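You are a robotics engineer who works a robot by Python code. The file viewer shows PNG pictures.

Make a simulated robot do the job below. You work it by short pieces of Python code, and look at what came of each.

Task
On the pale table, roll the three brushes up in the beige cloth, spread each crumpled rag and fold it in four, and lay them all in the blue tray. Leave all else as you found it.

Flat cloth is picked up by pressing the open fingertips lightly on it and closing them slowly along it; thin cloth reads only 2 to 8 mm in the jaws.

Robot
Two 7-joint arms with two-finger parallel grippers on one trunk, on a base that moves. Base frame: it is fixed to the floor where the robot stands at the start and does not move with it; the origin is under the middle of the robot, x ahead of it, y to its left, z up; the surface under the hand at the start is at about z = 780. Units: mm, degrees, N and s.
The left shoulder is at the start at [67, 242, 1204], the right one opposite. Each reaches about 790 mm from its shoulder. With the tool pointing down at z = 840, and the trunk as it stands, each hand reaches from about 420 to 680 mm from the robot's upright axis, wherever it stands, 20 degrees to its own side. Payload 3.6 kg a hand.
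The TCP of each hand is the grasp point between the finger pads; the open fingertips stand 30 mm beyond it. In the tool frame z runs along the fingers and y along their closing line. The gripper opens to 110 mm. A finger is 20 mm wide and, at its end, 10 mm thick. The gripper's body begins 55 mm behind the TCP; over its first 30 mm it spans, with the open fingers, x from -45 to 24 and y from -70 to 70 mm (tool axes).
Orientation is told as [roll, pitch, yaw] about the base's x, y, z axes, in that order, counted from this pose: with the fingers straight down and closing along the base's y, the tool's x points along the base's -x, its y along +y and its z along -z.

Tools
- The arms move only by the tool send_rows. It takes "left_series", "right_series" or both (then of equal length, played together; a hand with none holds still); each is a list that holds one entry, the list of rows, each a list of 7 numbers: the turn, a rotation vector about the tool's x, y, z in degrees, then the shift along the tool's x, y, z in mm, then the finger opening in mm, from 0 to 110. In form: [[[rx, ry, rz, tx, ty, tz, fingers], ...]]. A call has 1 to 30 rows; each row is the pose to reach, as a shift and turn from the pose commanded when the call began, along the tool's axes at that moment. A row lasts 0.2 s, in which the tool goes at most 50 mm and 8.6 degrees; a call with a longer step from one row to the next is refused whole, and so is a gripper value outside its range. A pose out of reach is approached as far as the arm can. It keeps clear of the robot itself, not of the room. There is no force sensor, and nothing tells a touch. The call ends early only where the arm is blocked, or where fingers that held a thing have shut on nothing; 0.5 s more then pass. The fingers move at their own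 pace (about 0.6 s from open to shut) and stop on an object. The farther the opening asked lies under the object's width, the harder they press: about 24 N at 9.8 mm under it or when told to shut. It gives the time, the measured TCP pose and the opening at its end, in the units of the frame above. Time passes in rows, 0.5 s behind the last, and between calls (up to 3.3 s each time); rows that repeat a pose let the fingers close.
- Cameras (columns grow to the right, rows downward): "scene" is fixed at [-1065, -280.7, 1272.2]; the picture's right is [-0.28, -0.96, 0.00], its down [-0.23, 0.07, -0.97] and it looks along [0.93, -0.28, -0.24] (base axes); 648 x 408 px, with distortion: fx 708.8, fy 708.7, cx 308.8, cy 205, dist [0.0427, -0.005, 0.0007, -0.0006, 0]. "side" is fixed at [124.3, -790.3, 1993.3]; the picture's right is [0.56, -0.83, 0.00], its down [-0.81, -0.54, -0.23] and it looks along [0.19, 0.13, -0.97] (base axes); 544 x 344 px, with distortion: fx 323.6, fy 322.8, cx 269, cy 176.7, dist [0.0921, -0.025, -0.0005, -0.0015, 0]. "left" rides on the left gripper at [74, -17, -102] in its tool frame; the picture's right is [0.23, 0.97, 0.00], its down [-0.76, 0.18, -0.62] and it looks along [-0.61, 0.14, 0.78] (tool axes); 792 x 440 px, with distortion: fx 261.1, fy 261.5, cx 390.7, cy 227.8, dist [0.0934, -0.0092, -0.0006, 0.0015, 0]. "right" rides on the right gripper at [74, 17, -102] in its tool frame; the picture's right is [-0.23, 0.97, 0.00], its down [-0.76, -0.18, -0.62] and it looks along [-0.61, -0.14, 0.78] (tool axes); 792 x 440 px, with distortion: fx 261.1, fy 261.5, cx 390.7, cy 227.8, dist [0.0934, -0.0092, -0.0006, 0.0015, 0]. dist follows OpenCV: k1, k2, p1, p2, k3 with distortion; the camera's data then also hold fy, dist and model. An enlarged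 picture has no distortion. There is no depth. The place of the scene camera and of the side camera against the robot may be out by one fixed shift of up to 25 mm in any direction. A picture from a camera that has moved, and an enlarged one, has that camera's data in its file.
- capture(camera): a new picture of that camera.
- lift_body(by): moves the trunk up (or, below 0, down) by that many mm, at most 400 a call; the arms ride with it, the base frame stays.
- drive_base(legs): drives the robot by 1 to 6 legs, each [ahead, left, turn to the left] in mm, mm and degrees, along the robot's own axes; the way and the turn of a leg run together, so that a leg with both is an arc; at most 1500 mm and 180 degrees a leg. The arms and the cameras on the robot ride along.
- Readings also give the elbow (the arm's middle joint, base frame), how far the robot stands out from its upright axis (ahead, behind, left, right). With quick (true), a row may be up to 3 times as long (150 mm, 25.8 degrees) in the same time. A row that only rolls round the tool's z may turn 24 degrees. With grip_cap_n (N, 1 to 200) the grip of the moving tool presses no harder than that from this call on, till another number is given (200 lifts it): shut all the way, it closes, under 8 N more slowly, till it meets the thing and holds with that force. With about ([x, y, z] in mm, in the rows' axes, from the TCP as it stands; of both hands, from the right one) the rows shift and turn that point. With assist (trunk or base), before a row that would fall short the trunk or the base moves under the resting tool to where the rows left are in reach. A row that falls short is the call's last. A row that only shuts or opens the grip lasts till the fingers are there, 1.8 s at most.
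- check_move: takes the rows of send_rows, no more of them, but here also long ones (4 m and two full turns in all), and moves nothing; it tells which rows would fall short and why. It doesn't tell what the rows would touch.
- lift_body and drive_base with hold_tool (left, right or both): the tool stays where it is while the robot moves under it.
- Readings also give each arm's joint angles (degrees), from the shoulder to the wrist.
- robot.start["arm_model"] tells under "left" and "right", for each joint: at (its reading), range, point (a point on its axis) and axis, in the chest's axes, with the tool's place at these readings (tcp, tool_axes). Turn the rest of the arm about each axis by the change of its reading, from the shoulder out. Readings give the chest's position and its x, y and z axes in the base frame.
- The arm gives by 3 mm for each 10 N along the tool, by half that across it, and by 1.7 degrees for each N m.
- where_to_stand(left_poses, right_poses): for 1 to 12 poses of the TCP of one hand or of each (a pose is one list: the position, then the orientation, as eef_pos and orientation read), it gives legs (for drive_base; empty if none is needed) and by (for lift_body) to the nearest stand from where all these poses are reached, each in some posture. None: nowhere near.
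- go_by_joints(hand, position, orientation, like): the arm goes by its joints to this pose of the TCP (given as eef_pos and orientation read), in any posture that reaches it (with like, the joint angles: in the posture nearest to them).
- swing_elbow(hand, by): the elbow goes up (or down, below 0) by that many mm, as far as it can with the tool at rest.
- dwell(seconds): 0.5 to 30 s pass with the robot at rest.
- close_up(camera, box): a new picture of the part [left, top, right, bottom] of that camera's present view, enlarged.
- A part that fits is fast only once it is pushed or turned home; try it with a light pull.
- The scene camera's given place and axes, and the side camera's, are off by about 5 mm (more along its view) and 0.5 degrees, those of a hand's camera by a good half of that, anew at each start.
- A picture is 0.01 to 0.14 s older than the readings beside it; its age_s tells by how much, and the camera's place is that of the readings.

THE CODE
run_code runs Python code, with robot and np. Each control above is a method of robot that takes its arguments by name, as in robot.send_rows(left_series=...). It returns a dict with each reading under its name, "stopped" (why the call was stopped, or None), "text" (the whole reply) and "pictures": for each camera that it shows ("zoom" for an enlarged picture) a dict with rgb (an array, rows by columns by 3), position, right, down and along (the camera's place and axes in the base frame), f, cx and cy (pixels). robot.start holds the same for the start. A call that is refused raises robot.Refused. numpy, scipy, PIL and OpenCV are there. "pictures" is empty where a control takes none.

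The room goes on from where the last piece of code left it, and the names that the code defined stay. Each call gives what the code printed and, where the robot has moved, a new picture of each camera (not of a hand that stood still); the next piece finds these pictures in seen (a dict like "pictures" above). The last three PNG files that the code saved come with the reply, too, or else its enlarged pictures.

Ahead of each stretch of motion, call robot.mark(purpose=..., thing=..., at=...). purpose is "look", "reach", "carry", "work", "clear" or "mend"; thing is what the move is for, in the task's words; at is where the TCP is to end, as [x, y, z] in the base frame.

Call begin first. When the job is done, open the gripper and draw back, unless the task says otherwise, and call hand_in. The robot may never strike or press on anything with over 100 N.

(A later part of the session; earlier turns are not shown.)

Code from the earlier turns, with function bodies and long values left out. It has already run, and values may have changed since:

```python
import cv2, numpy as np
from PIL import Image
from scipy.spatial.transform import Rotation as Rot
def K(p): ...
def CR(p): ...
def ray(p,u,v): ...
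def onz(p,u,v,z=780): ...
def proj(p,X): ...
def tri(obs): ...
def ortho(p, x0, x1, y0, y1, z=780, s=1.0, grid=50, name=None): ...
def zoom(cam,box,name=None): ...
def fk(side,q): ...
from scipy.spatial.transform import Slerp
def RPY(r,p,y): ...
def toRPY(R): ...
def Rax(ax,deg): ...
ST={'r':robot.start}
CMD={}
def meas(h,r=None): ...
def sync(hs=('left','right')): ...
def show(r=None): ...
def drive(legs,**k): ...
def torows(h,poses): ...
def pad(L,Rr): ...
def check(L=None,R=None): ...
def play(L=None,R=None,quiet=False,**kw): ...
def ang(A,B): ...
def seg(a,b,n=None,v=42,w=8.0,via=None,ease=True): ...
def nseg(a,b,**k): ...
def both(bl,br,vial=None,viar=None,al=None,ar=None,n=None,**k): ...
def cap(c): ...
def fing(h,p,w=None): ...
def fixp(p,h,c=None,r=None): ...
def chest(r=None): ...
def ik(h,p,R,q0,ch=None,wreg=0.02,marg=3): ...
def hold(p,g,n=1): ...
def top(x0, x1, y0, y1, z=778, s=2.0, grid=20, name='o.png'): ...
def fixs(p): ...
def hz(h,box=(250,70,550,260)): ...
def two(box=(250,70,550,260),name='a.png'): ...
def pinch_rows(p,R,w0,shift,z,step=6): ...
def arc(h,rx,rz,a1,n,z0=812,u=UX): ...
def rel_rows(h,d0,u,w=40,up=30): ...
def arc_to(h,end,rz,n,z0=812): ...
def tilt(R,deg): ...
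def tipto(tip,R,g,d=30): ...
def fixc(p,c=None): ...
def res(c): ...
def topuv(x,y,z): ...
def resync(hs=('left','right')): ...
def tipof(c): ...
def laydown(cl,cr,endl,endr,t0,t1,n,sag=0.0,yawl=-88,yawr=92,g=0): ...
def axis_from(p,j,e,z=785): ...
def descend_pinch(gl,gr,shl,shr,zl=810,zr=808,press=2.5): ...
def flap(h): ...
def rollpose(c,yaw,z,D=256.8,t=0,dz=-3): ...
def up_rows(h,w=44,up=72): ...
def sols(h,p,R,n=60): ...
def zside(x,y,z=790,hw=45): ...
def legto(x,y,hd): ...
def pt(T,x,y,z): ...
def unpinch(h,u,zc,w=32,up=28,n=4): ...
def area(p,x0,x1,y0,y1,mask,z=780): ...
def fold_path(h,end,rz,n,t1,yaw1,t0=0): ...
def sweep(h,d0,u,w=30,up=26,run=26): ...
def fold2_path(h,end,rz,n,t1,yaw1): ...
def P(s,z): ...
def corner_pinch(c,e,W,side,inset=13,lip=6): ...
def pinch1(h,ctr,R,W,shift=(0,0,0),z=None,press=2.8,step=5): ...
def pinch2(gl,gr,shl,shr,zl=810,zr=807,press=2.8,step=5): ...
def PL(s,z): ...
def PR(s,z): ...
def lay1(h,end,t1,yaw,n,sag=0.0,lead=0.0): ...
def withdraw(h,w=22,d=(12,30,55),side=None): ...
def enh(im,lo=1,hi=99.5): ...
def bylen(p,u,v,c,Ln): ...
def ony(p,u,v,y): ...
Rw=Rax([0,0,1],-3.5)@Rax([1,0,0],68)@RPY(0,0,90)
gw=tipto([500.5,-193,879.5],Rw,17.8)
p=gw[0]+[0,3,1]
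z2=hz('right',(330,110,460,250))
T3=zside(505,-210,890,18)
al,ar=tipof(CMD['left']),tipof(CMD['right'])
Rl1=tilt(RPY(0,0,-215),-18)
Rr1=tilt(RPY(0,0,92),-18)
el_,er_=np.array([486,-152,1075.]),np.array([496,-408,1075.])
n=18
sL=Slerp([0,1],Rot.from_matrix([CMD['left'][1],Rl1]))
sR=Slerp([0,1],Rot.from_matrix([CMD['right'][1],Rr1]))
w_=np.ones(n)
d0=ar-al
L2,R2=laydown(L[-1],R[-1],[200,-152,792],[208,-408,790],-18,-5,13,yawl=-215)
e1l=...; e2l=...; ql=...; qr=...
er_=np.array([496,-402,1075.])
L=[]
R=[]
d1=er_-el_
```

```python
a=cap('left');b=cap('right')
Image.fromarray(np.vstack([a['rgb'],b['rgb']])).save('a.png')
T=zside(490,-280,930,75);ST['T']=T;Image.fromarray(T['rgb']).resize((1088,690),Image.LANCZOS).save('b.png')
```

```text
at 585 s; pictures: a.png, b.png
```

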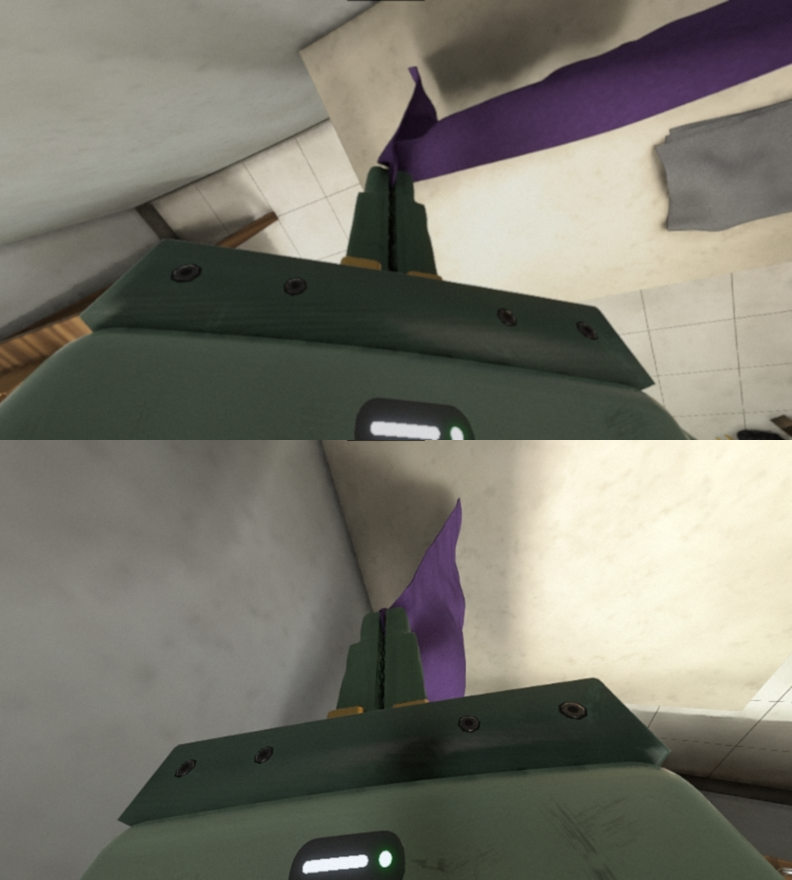

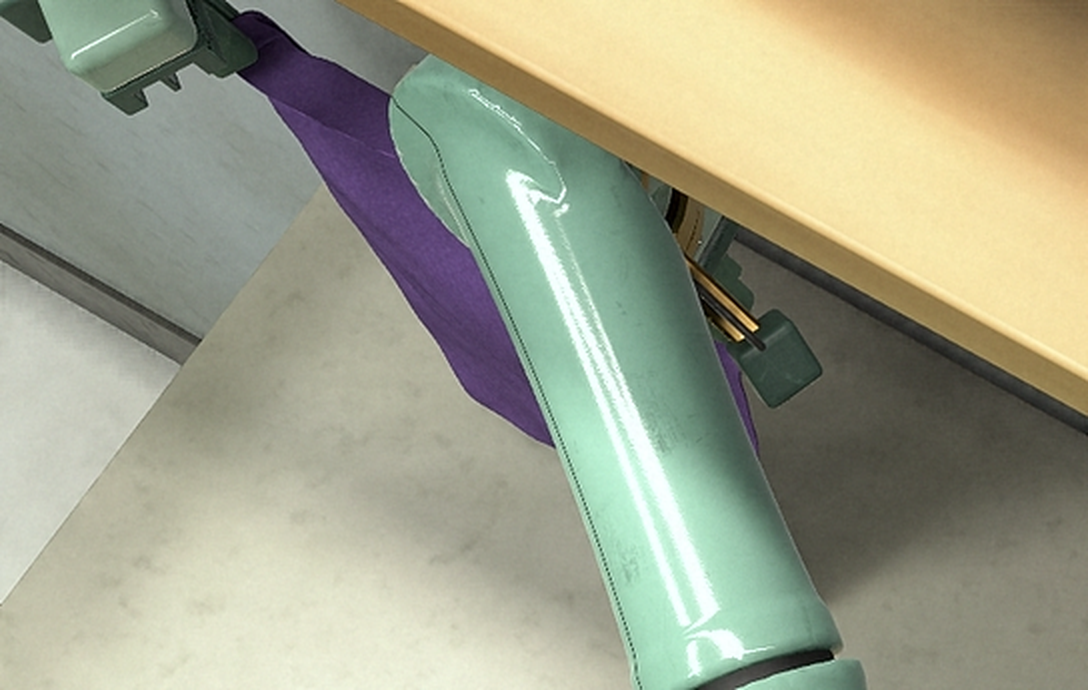

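```python
L2,R2=laydown(CMD['left'],CMD['right'],[200,-150,792],[208,-403,790],-18,-22,14,yawl=-215,sag=0.05)
r=check(L2,R2)
if 'every row' in r['text']:
    robot.mark(purpose='work',thing='purple rag',at=R2[-1][0].round().tolist())
    play(L2,R2)
    two((230,40,560,260))
    top(120,680,-520,-40,s=1.6,name='o.png')
```

```text
every row is in reach
t 588.6 stopped None base [-115.1, -254.1, 2.4] chest [-69.1, -250.5, 1208.7]
  left [188.2, -151.2, 819.9] [-13.3, 17.3, 143.1] w 1.9 q [86.3, 17.8, -129.7, 129.5, 61.8, -94.8, -59.0] elb [233.0, 77.0, 1129.1] cmd [ 188.8 -150.4  819.8]
  right [196.8, -404.4, 818.4] [-22.1, 0.1, 91.9] w 1.9 q [57.9, 46.1, -102.8, 135.5, 51.6, -104.0, 40.7] elb [144.9, -689.0, 1050.9] cmd [ 196.8 -403.4  817.8]
at 589 s; pictures: scene, right, left, side, a.png, o.png
```

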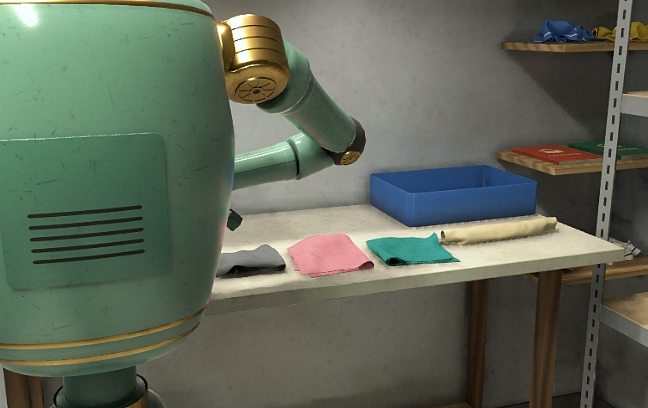

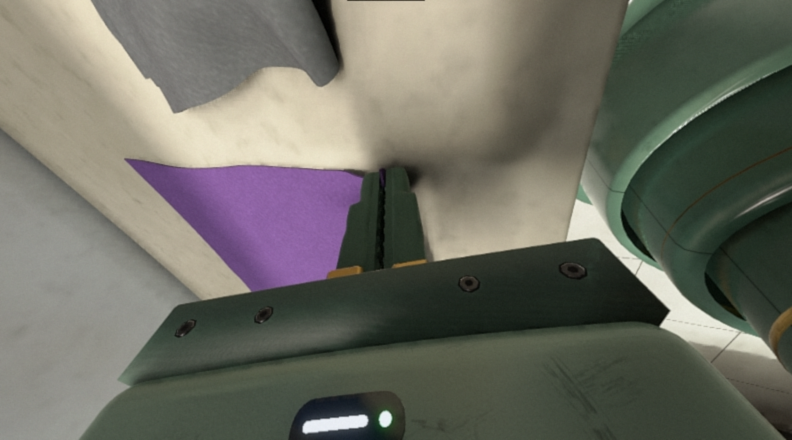

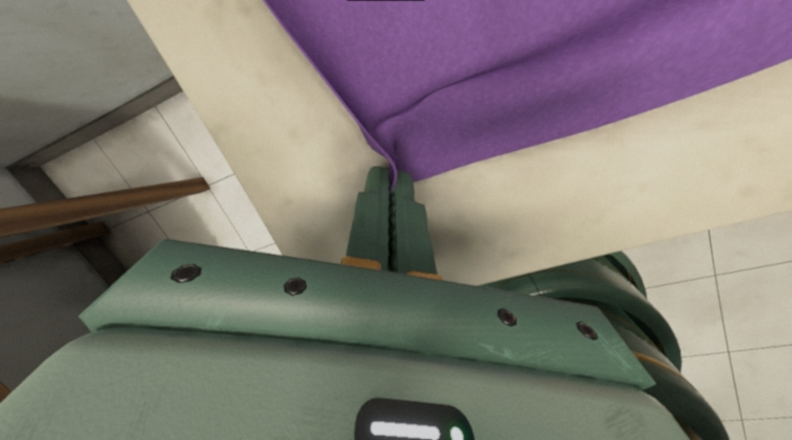

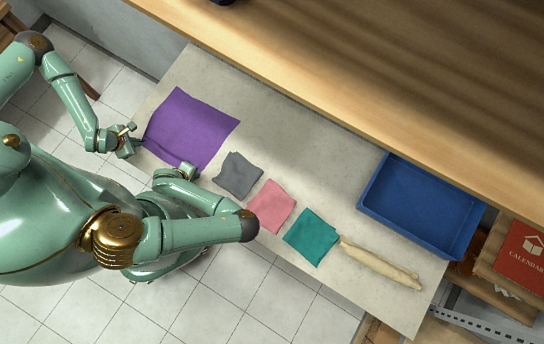

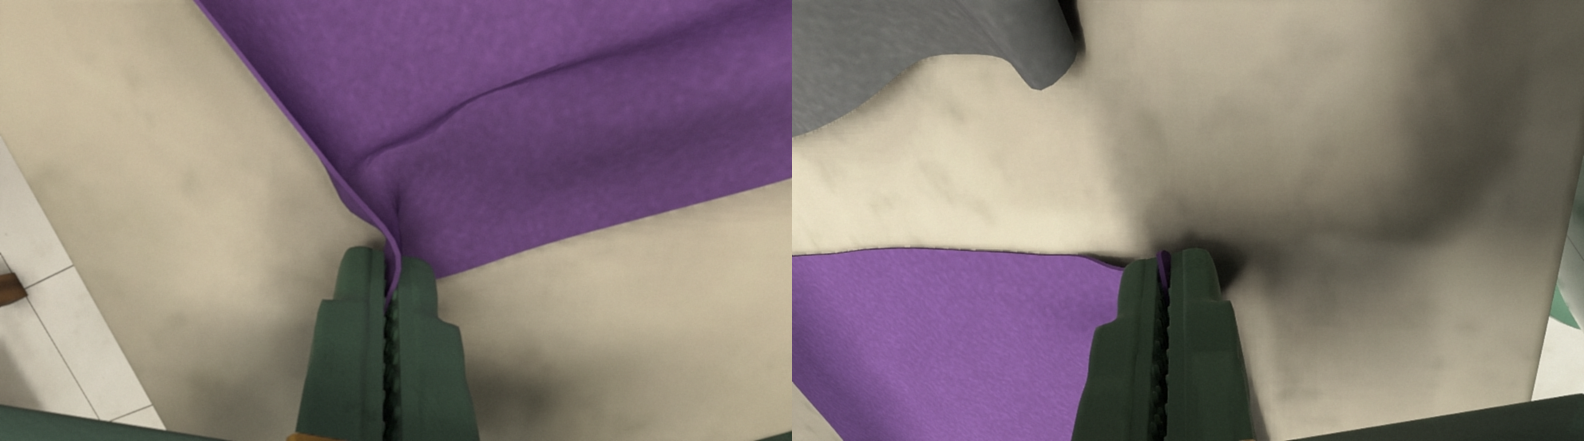

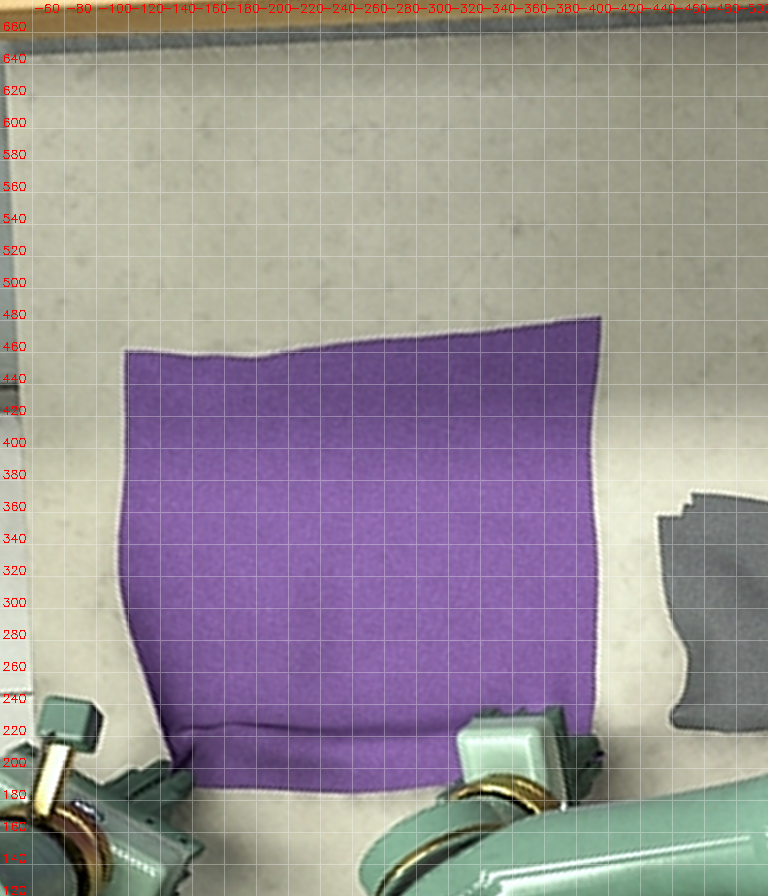

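```python
import linecache
ks=[k for k in linecache.cache if 'grey rag' in ''.join(linecache.cache[k][2]) ] if True else []
print(len(ks))
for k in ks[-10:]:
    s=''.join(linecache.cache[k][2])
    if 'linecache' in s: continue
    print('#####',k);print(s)
```

```text
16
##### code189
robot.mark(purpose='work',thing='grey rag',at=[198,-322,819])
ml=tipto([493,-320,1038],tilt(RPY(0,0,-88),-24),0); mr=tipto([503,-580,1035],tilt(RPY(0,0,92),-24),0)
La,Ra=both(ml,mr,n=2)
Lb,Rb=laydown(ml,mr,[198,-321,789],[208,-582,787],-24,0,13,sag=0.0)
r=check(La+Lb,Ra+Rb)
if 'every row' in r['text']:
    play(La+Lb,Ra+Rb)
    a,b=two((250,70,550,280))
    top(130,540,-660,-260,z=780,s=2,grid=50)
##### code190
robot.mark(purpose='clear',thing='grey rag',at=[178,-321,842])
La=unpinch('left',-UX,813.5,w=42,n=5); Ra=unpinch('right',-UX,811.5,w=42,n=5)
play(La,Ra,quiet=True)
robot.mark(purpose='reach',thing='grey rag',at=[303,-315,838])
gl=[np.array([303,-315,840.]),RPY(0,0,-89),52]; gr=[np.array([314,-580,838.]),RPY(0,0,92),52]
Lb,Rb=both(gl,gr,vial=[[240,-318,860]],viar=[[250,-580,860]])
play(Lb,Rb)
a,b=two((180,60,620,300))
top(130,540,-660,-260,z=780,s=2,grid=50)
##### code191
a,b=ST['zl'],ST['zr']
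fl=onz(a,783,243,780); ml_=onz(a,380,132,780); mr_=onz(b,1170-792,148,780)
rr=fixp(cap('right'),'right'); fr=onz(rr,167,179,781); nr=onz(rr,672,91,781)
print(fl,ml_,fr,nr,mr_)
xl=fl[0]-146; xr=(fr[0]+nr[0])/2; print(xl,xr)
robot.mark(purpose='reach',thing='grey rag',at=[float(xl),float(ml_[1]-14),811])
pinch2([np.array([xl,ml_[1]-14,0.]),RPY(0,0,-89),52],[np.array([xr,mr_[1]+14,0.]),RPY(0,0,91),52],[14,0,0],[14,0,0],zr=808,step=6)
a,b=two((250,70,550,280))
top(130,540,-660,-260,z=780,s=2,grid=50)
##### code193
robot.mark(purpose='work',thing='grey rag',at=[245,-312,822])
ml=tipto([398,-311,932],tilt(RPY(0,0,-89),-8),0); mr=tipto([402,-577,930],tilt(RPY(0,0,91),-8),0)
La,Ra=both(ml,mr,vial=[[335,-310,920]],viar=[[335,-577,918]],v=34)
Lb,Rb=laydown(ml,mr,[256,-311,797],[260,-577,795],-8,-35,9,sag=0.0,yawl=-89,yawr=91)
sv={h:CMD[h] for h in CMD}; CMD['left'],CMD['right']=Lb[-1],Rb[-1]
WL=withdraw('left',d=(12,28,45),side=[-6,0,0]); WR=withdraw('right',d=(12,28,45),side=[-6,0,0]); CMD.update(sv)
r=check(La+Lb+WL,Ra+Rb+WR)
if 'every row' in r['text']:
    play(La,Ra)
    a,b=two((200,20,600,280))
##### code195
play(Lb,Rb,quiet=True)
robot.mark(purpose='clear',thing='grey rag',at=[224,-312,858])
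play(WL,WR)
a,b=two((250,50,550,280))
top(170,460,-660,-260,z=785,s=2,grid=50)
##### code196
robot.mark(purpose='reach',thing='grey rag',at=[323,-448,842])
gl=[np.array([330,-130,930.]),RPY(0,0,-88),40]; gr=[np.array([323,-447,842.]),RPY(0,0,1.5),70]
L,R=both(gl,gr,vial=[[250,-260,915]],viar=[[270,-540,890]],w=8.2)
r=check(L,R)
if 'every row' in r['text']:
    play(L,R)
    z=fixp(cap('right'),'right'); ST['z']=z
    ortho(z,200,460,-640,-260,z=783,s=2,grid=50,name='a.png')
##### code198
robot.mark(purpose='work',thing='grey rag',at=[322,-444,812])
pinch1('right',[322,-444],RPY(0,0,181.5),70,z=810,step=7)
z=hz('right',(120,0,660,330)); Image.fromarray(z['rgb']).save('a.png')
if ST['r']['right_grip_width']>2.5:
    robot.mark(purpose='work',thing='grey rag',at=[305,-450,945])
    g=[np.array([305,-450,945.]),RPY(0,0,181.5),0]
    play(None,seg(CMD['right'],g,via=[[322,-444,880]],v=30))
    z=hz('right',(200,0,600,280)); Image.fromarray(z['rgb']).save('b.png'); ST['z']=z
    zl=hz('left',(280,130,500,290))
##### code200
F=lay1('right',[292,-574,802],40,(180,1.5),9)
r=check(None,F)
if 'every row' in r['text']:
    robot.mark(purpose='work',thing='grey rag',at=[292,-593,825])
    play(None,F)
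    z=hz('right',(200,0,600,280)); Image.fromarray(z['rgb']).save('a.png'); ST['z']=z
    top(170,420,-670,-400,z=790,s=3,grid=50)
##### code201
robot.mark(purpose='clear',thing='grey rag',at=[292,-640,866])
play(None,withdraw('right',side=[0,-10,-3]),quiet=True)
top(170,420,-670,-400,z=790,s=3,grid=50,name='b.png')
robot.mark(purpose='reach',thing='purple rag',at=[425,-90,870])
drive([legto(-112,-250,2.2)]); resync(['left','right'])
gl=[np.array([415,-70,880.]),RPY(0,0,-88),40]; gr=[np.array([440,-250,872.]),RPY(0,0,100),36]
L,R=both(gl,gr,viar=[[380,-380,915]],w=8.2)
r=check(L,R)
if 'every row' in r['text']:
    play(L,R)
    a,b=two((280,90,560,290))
at 589 s; pictures: none, as the robot has not moved
```

```python
WL=withdraw('left',w=26,d=(14,32),side=[-8,8,0]); WR=withdraw('right',w=26,d=(14,32),side=[-10,0,0])
gl=[np.array([303,-130,840.]),RPY(0,0,-88),52]; gr=[np.array([320,-398,838.]),RPY(0,0,92),52]
Lb,Rb=both(gl,gr,al=WL[-1],ar=WR[-1],vial=[[230,-135,875]],viar=[[240,-400,870]],w=8.4)
r=check(WL+Lb,WR+Rb); print(len(Lb))
if 'every row' in r['text']:
    robot.mark(purpose='clear',thing='purple rag',at=WR[-1][0].round().tolist())
    play(WL,WR,quiet=True)
    robot.mark(purpose='reach',thing='purple rag',at=[320,-398,838])
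    play(Lb,Rb)
    a,b=two((180,60,620,300))
    top(130,540,-480,-60,z=780,s=2,grid=50)
```

```text
every row is in reach
17
t 598.9 stopped None base [-115.1, -254.1, 2.4] chest [-69.0, -250.1, 1208.5]
  left [303.0, -131.5, 840.4] [-0.1, 0.1, -88.0] w 51.0 q [86.5, 27.5, -109.4, 102.8, 97.6, -81.7, 13.3] elb [220.0, 121.9, 1142.1] cmd [ 303. -130.  840.]
  right [319.7, -399.3, 838.5] [-0.2, 0.0, 92.2] w 51.0 q [70.3, 38.9, -88.7, 105.3, 94.4, -96.6, 7.4] elb [198.1, -656.0, 1087.9] cmd [ 320. -398.  838.]
at 599 s; pictures: scene, right, left, side, a.png, o.png
```

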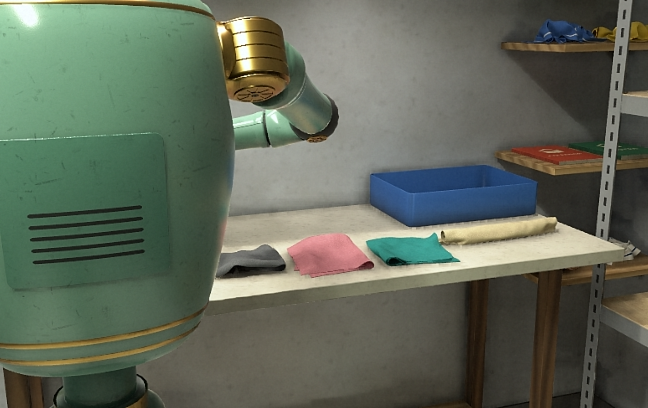

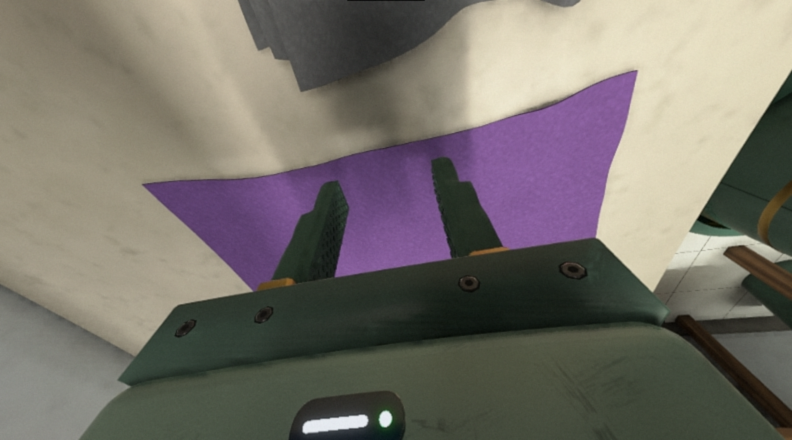

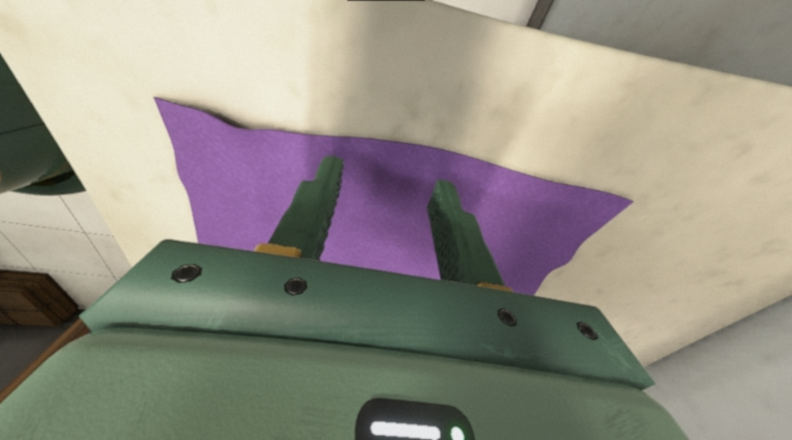

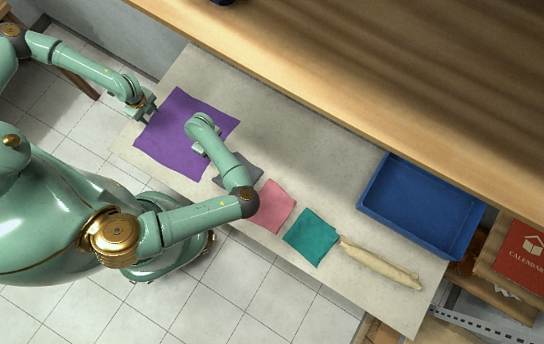

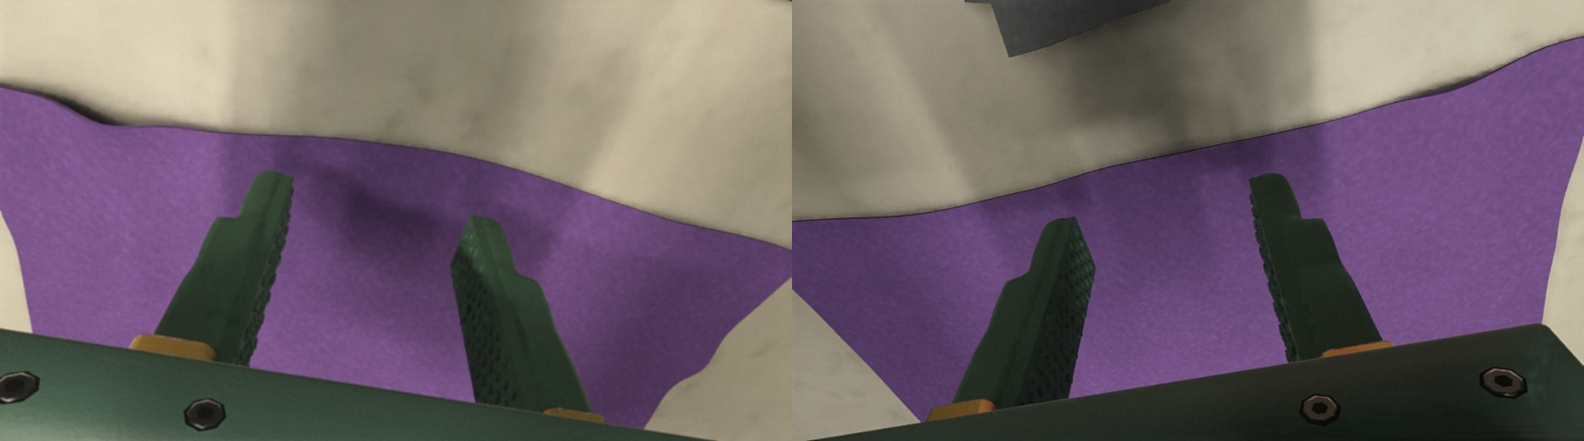

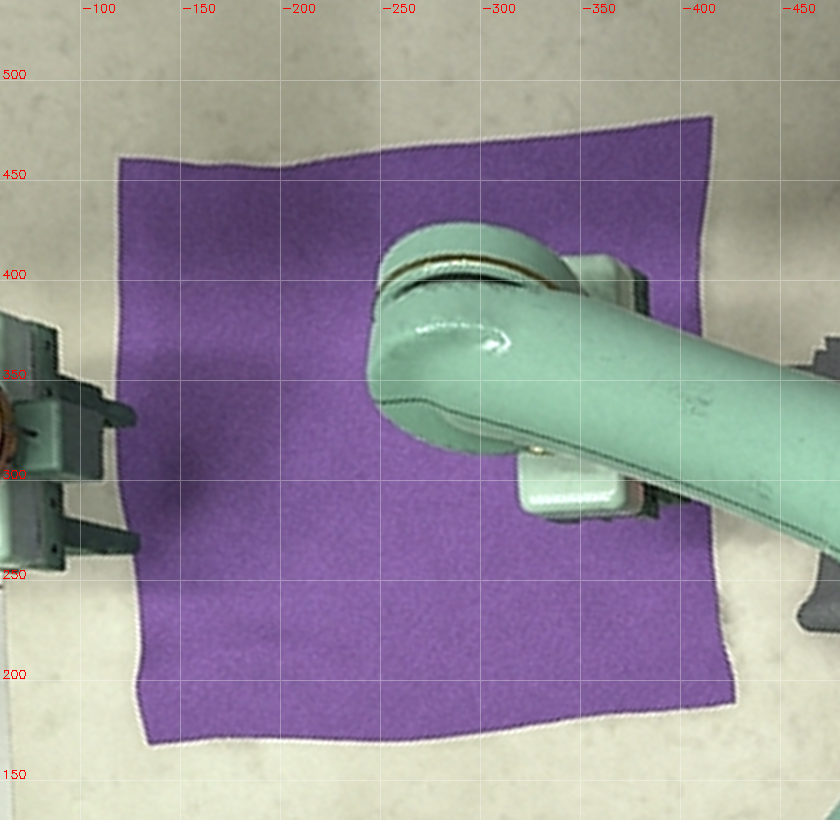

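```python
ll=fixp(cap('left'),'left');rr=fixp(cap('right'),'right')
nl,fl,ml_=onz(ll,155,97,780),onz(ll,633,201,780),onz(ll,400,143,780)
fr,nr,mr_=onz(rr,143,184,780),onz(rr,637,70,780),onz(rr,390,149,780)
print(nl,fl,(nl+fl)/2,ml_);print(nr,fr,(nr+fr)/2,mr_)
```

```text
[ 175.25030281 -130.25825392  780.        ] [ 473.13802656 -117.17497135  780.        ] [ 324.19416468 -123.71661263  780.        ] [ 307.62604395 -116.84677451  780.        ]
[ 189.56947675 -422.56632007  780.        ] [ 480.22310159 -412.71962813  780.        ] [ 334.89628917 -417.6429741   780.        ] [ 316.64320222 -408.96281484  780.        ]
at 599 s; pictures: none, as the robot has not moved
```

```python
robot.mark(purpose='reach',thing='purple rag',at=[319,-131,811])
pinch2([np.array([319,-131,0.]),RPY(0,0,-87),52],[np.array([335,-395,0.]),RPY(0,0,93),52],[14,0,0],[14,0,0],zr=808,step=6)
a,b=two((250,70,550,280))
top(130,540,-480,-60,z=780,s=2,grid=50)
```

```text
left touch 813.4
right touch 810.8
t 602.3 stopped None base [-115.1, -254.1, 2.4] chest [-69.8, -250.2, 1208.6]
  left [332.0, -132.9, 813.8] [0.2, 0.0, -87.0] w 7.8 q [82.8, 24.5, -108.2, 92.6, 96.8, -79.2, 6.8] elb [221.1, 107.0, 1122.9] cmd [ 333.  -131.   810.6]
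  right [348.5, -395.6, 810.6] [0.1, -0.2, 93.0] w 2.7 q [68.0, 34.6, -87.5, 94.3, 92.5, -92.9, -1.3] elb [202.9, -636.0, 1073.0] cmd [ 349. -395.  808.]
at 602 s; pictures: scene, right, left, side, a.png, o.png
```

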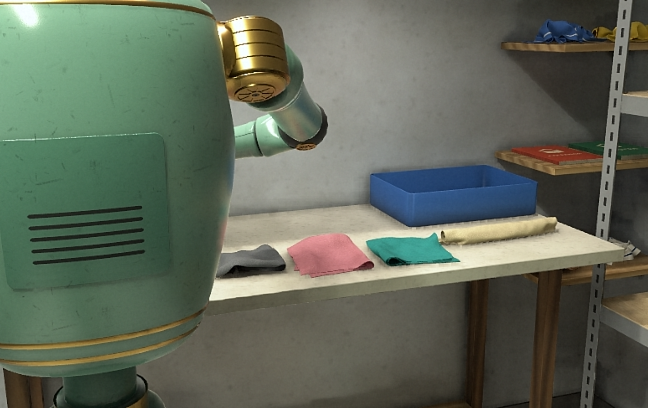

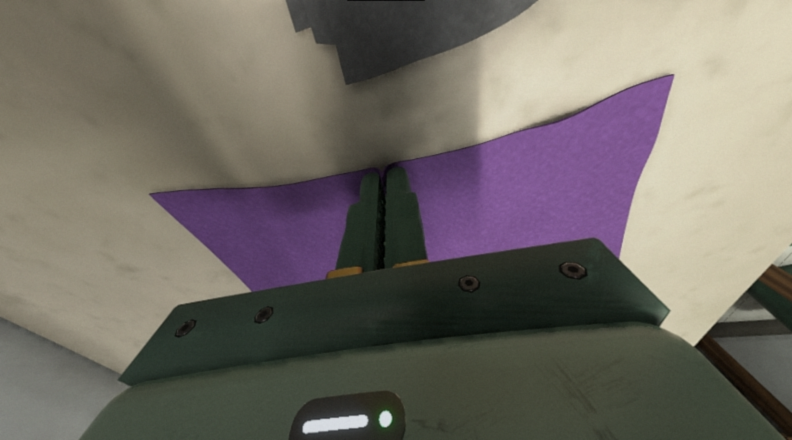

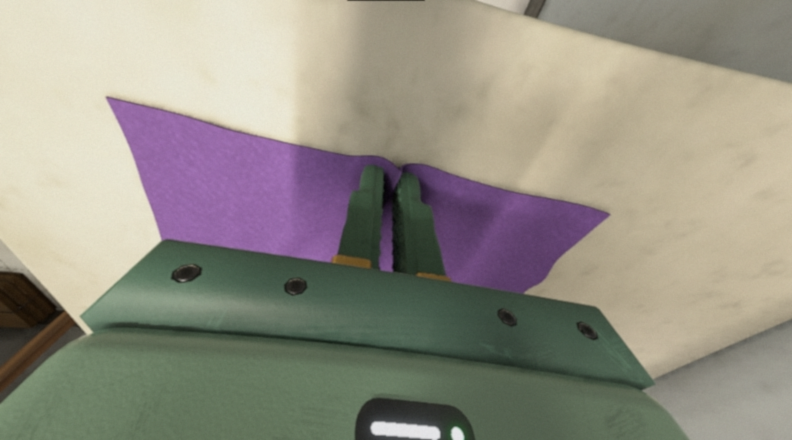

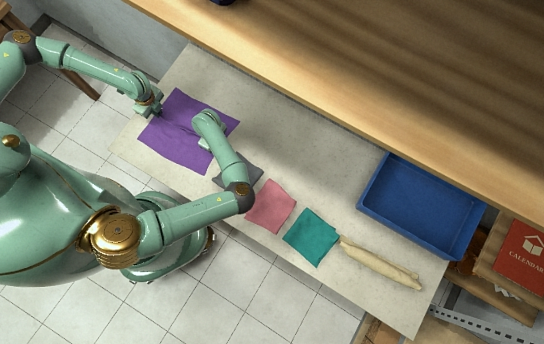

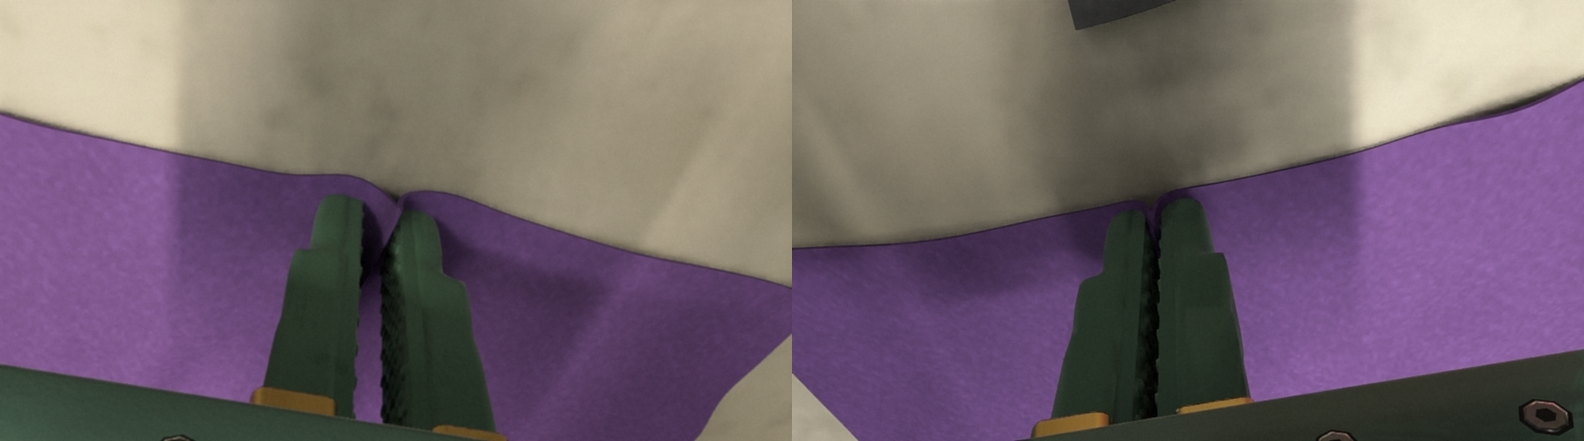

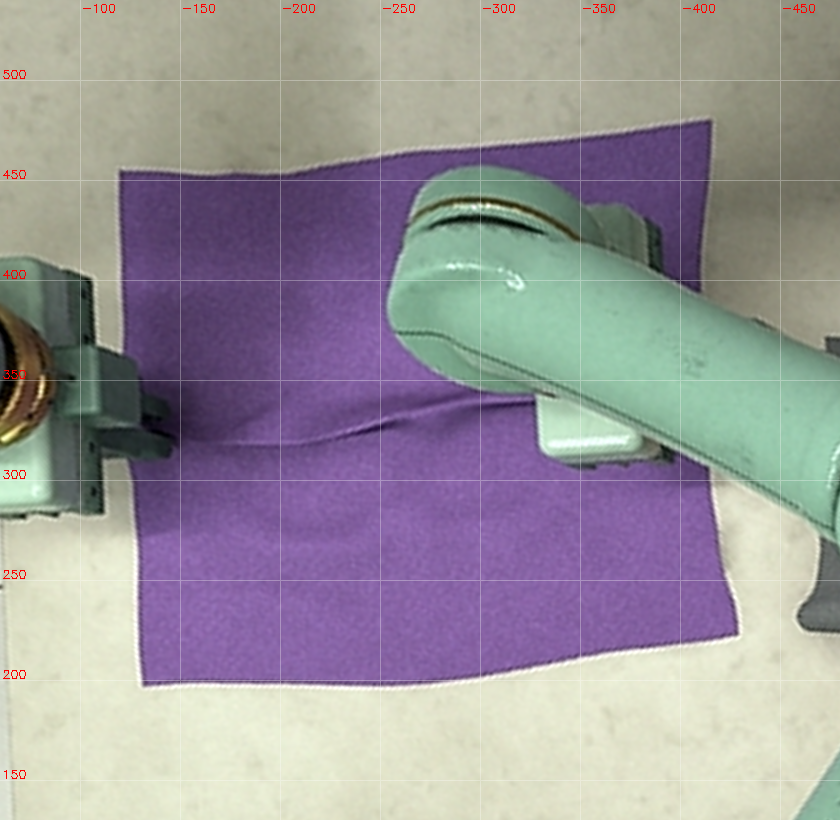

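```python
robot.mark(purpose='work',thing='purple rag',at=[262,-395,822])
ml=tipto([410,-130,932],tilt(RPY(0,0,-88),-8),0); mr=tipto([420,-395,930],tilt(RPY(0,0,92),-8),0)
La,Ra=both(ml,mr,vial=[[348,-130,920]],viar=[[360,-395,918]],v=34)
Lb,Rb=laydown(ml,mr,[268,-131,797],[278,-396,795],-8,-35,9,sag=0.0,yawl=-88,yawr=92)
sv={h:CMD[h] for h in CMD}; CMD['left'],CMD['right']=Lb[-1],Rb[-1]
WL=withdraw('left',d=(12,28,45),side=[-6,0,0]); WR=withdraw('right',d=(12,28,45),side=[-6,0,0]); CMD.update(sv)
r=check(La+Lb+WL,Ra+Rb+WR)
if 'every row' in r['text']:
    play(La,Ra)
    a,b=two((200,20,600,280))
```

```text
every row is in reach
t 604.1 stopped None base [-115.1, -254.1, 2.4] chest [-68.7, -250.0, 1208.4]
  left [406.2, -131.2, 962.1] [7.9, 0.0, -87.9] w 2.4 q [98.7, 25.3, -101.8, 92.1, 110.0, -90.3, 5.0] elb [232.0, 110.0, 1207.0] cmd [ 405.8 -130.1  961.7]
  right [415.9, -396.0, 960.0] [-8.0, -0.1, 92.3] w 2.7 q [84.7, 35.6, -82.9, 96.5, 105.8, -104.9, 3.3] elb [230.1, -639.0, 1150.0] cmd [ 415.8 -395.1  959.7]
at 605 s; pictures: scene, right, left, side, a.png
```

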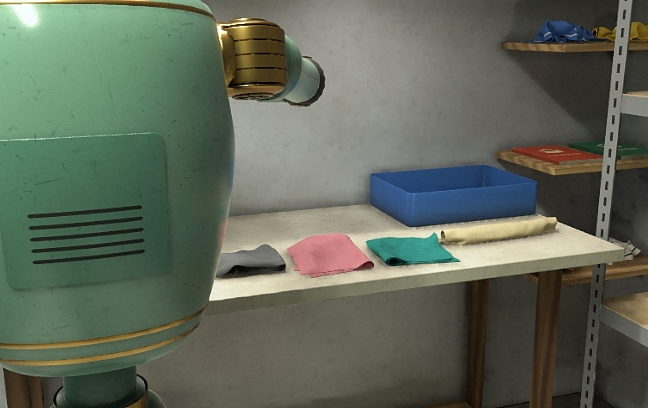

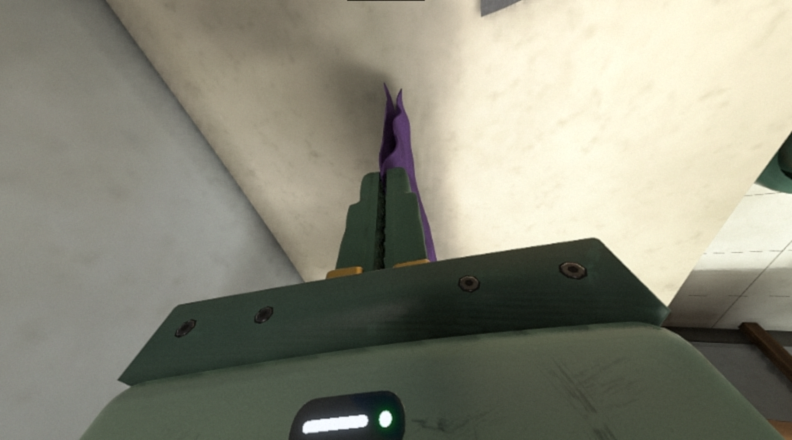

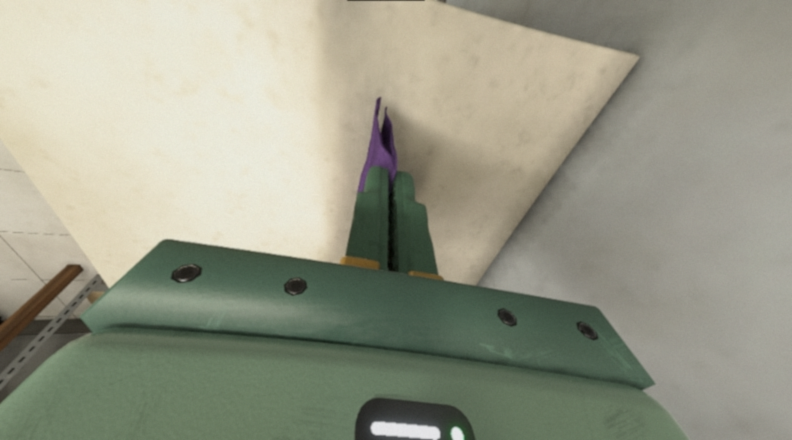

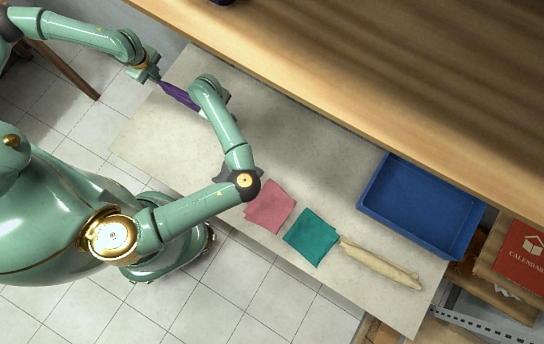

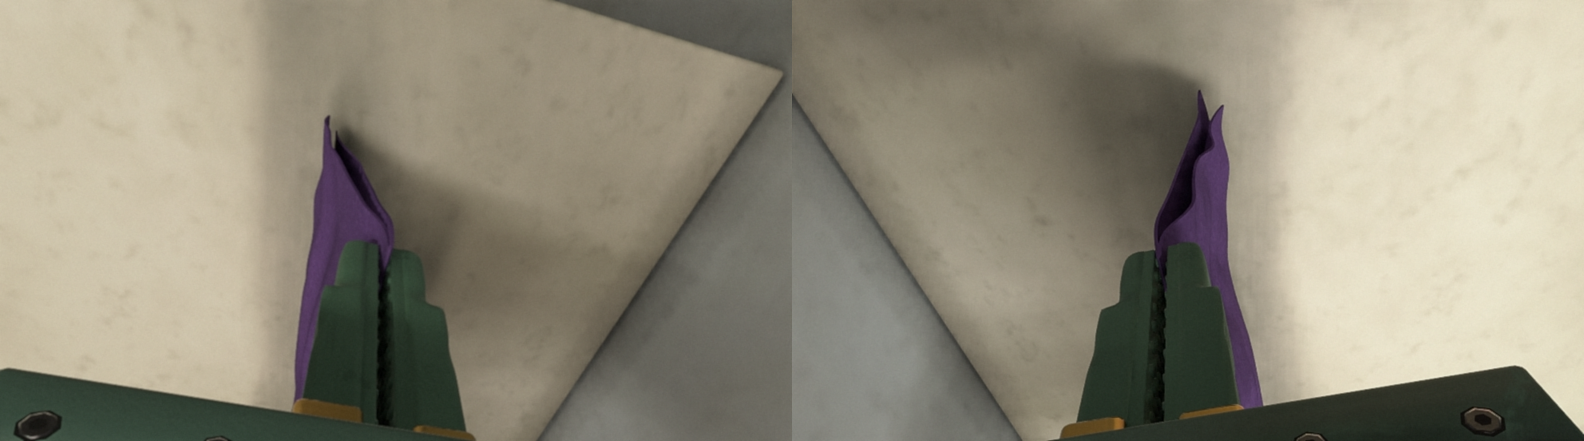

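```python
play(Lb,Rb,quiet=True)
robot.mark(purpose='clear',thing='purple rag',at=WR[-1][0].round().tolist())
play(WL,WR)
a,b=two((250,50,550,280))
top(170,480,-480,-60,z=785,s=2,grid=50)
```

```text
t 610.0 stopped None base [-115.1, -254.1, 2.4] chest [-68.8, -250.0, 1208.7]
  left [219.2, -133.2, 858.6] [34.8, 0.0, -88.1] w 22.4 q [76.9, 28.2, -118.7, 134.7, 56.6, -115.4, 66.0] elb [200.9, 127.1, 1093.1] cmd [ 219.  -132.4  858.4]
  right [228.9, -398.3, 856.4] [-35.1, 0.0, 92.1] w 21.6 q [54.5, 46.2, -97.4, 138.8, 43.1, -111.9, 41.9] elb [137.9, -689.9, 1042.1] cmd [ 229.  -397.4  856.4]
at 610 s; pictures: scene, right, left, side, a.png, o.png
```

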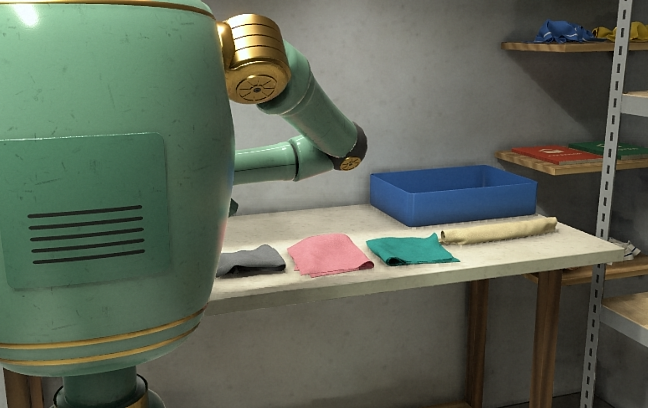

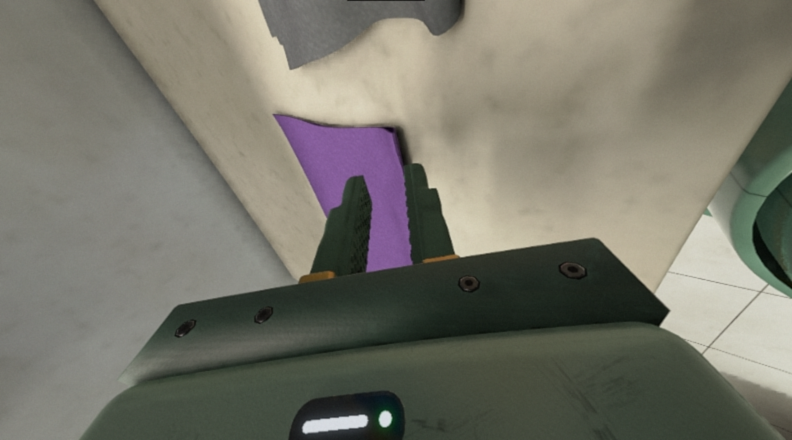

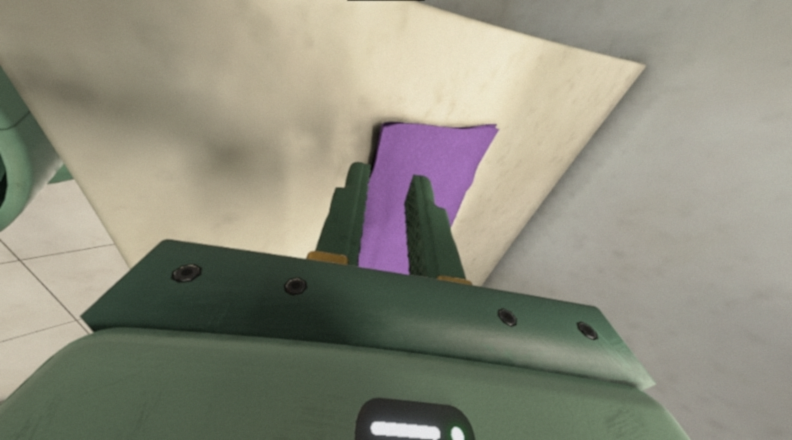

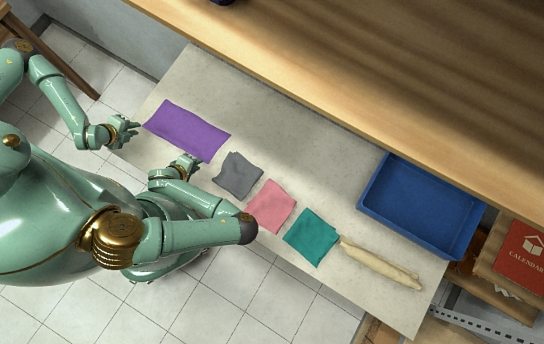

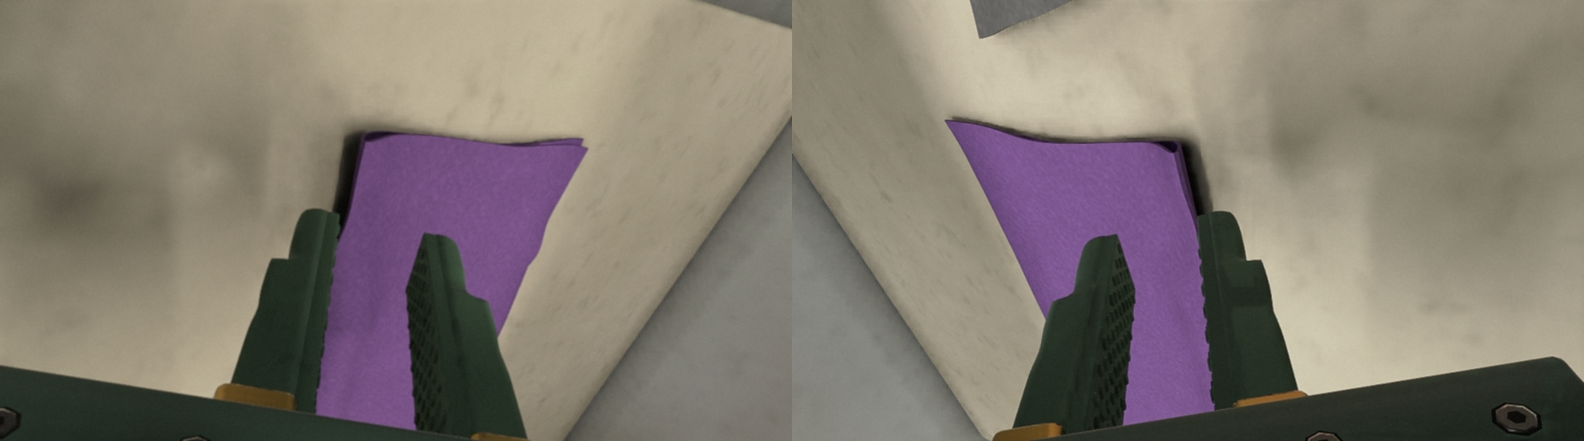

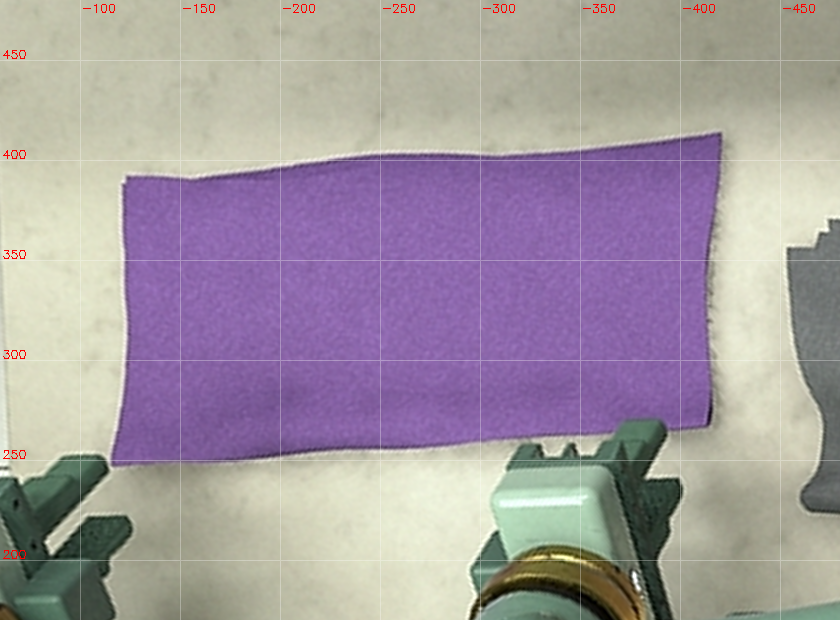

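```python
robot.mark(purpose='reach',thing='purple rag',at=[331,-267,842])
gl=[np.array([300,-60,900.]),RPY(0,0,-177),50]; gr=[np.array([331,-267,842.]),RPY(0,0,183),70]
L,R=both(gl,gr,vial=[[240,-100,900]],viar=[[270,-360,890]],w=8.2)
r=check(L,R)
if 'every row' in r['text']:
    play(L,R)
    z=fixp(cap('right'),'right'); ST['z']=z
    ortho(z,220,460,-460,-80,z=783,s=2,grid=50,name='a.png')
```

```text
every row is in reach
t 613.2 stopped None base [-115.1, -254.1, 2.4] chest [-69.0, -250.0, 1209.4]
  left [300.1, -61.1, 899.6] [0.2, 0.0, -177.0] w 49.7 q [106.0, 37.2, -123.6, 113.0, 105.1, -71.9, -84.2] elb [198.0, 171.0, 1231.0] cmd [300. -60. 900.]
  right [330.7, -267.4, 842.3] [0.1, -0.1, -176.8] w 70.5 q [79.1, 15.5, -98.5, 89.5, 99.5, -92.0, -76.3] elb [252.0, -536.1, 1106.9] cmd [ 331. -267.  842.]
at 613 s; pictures: scene, right, left, side, a.png
```

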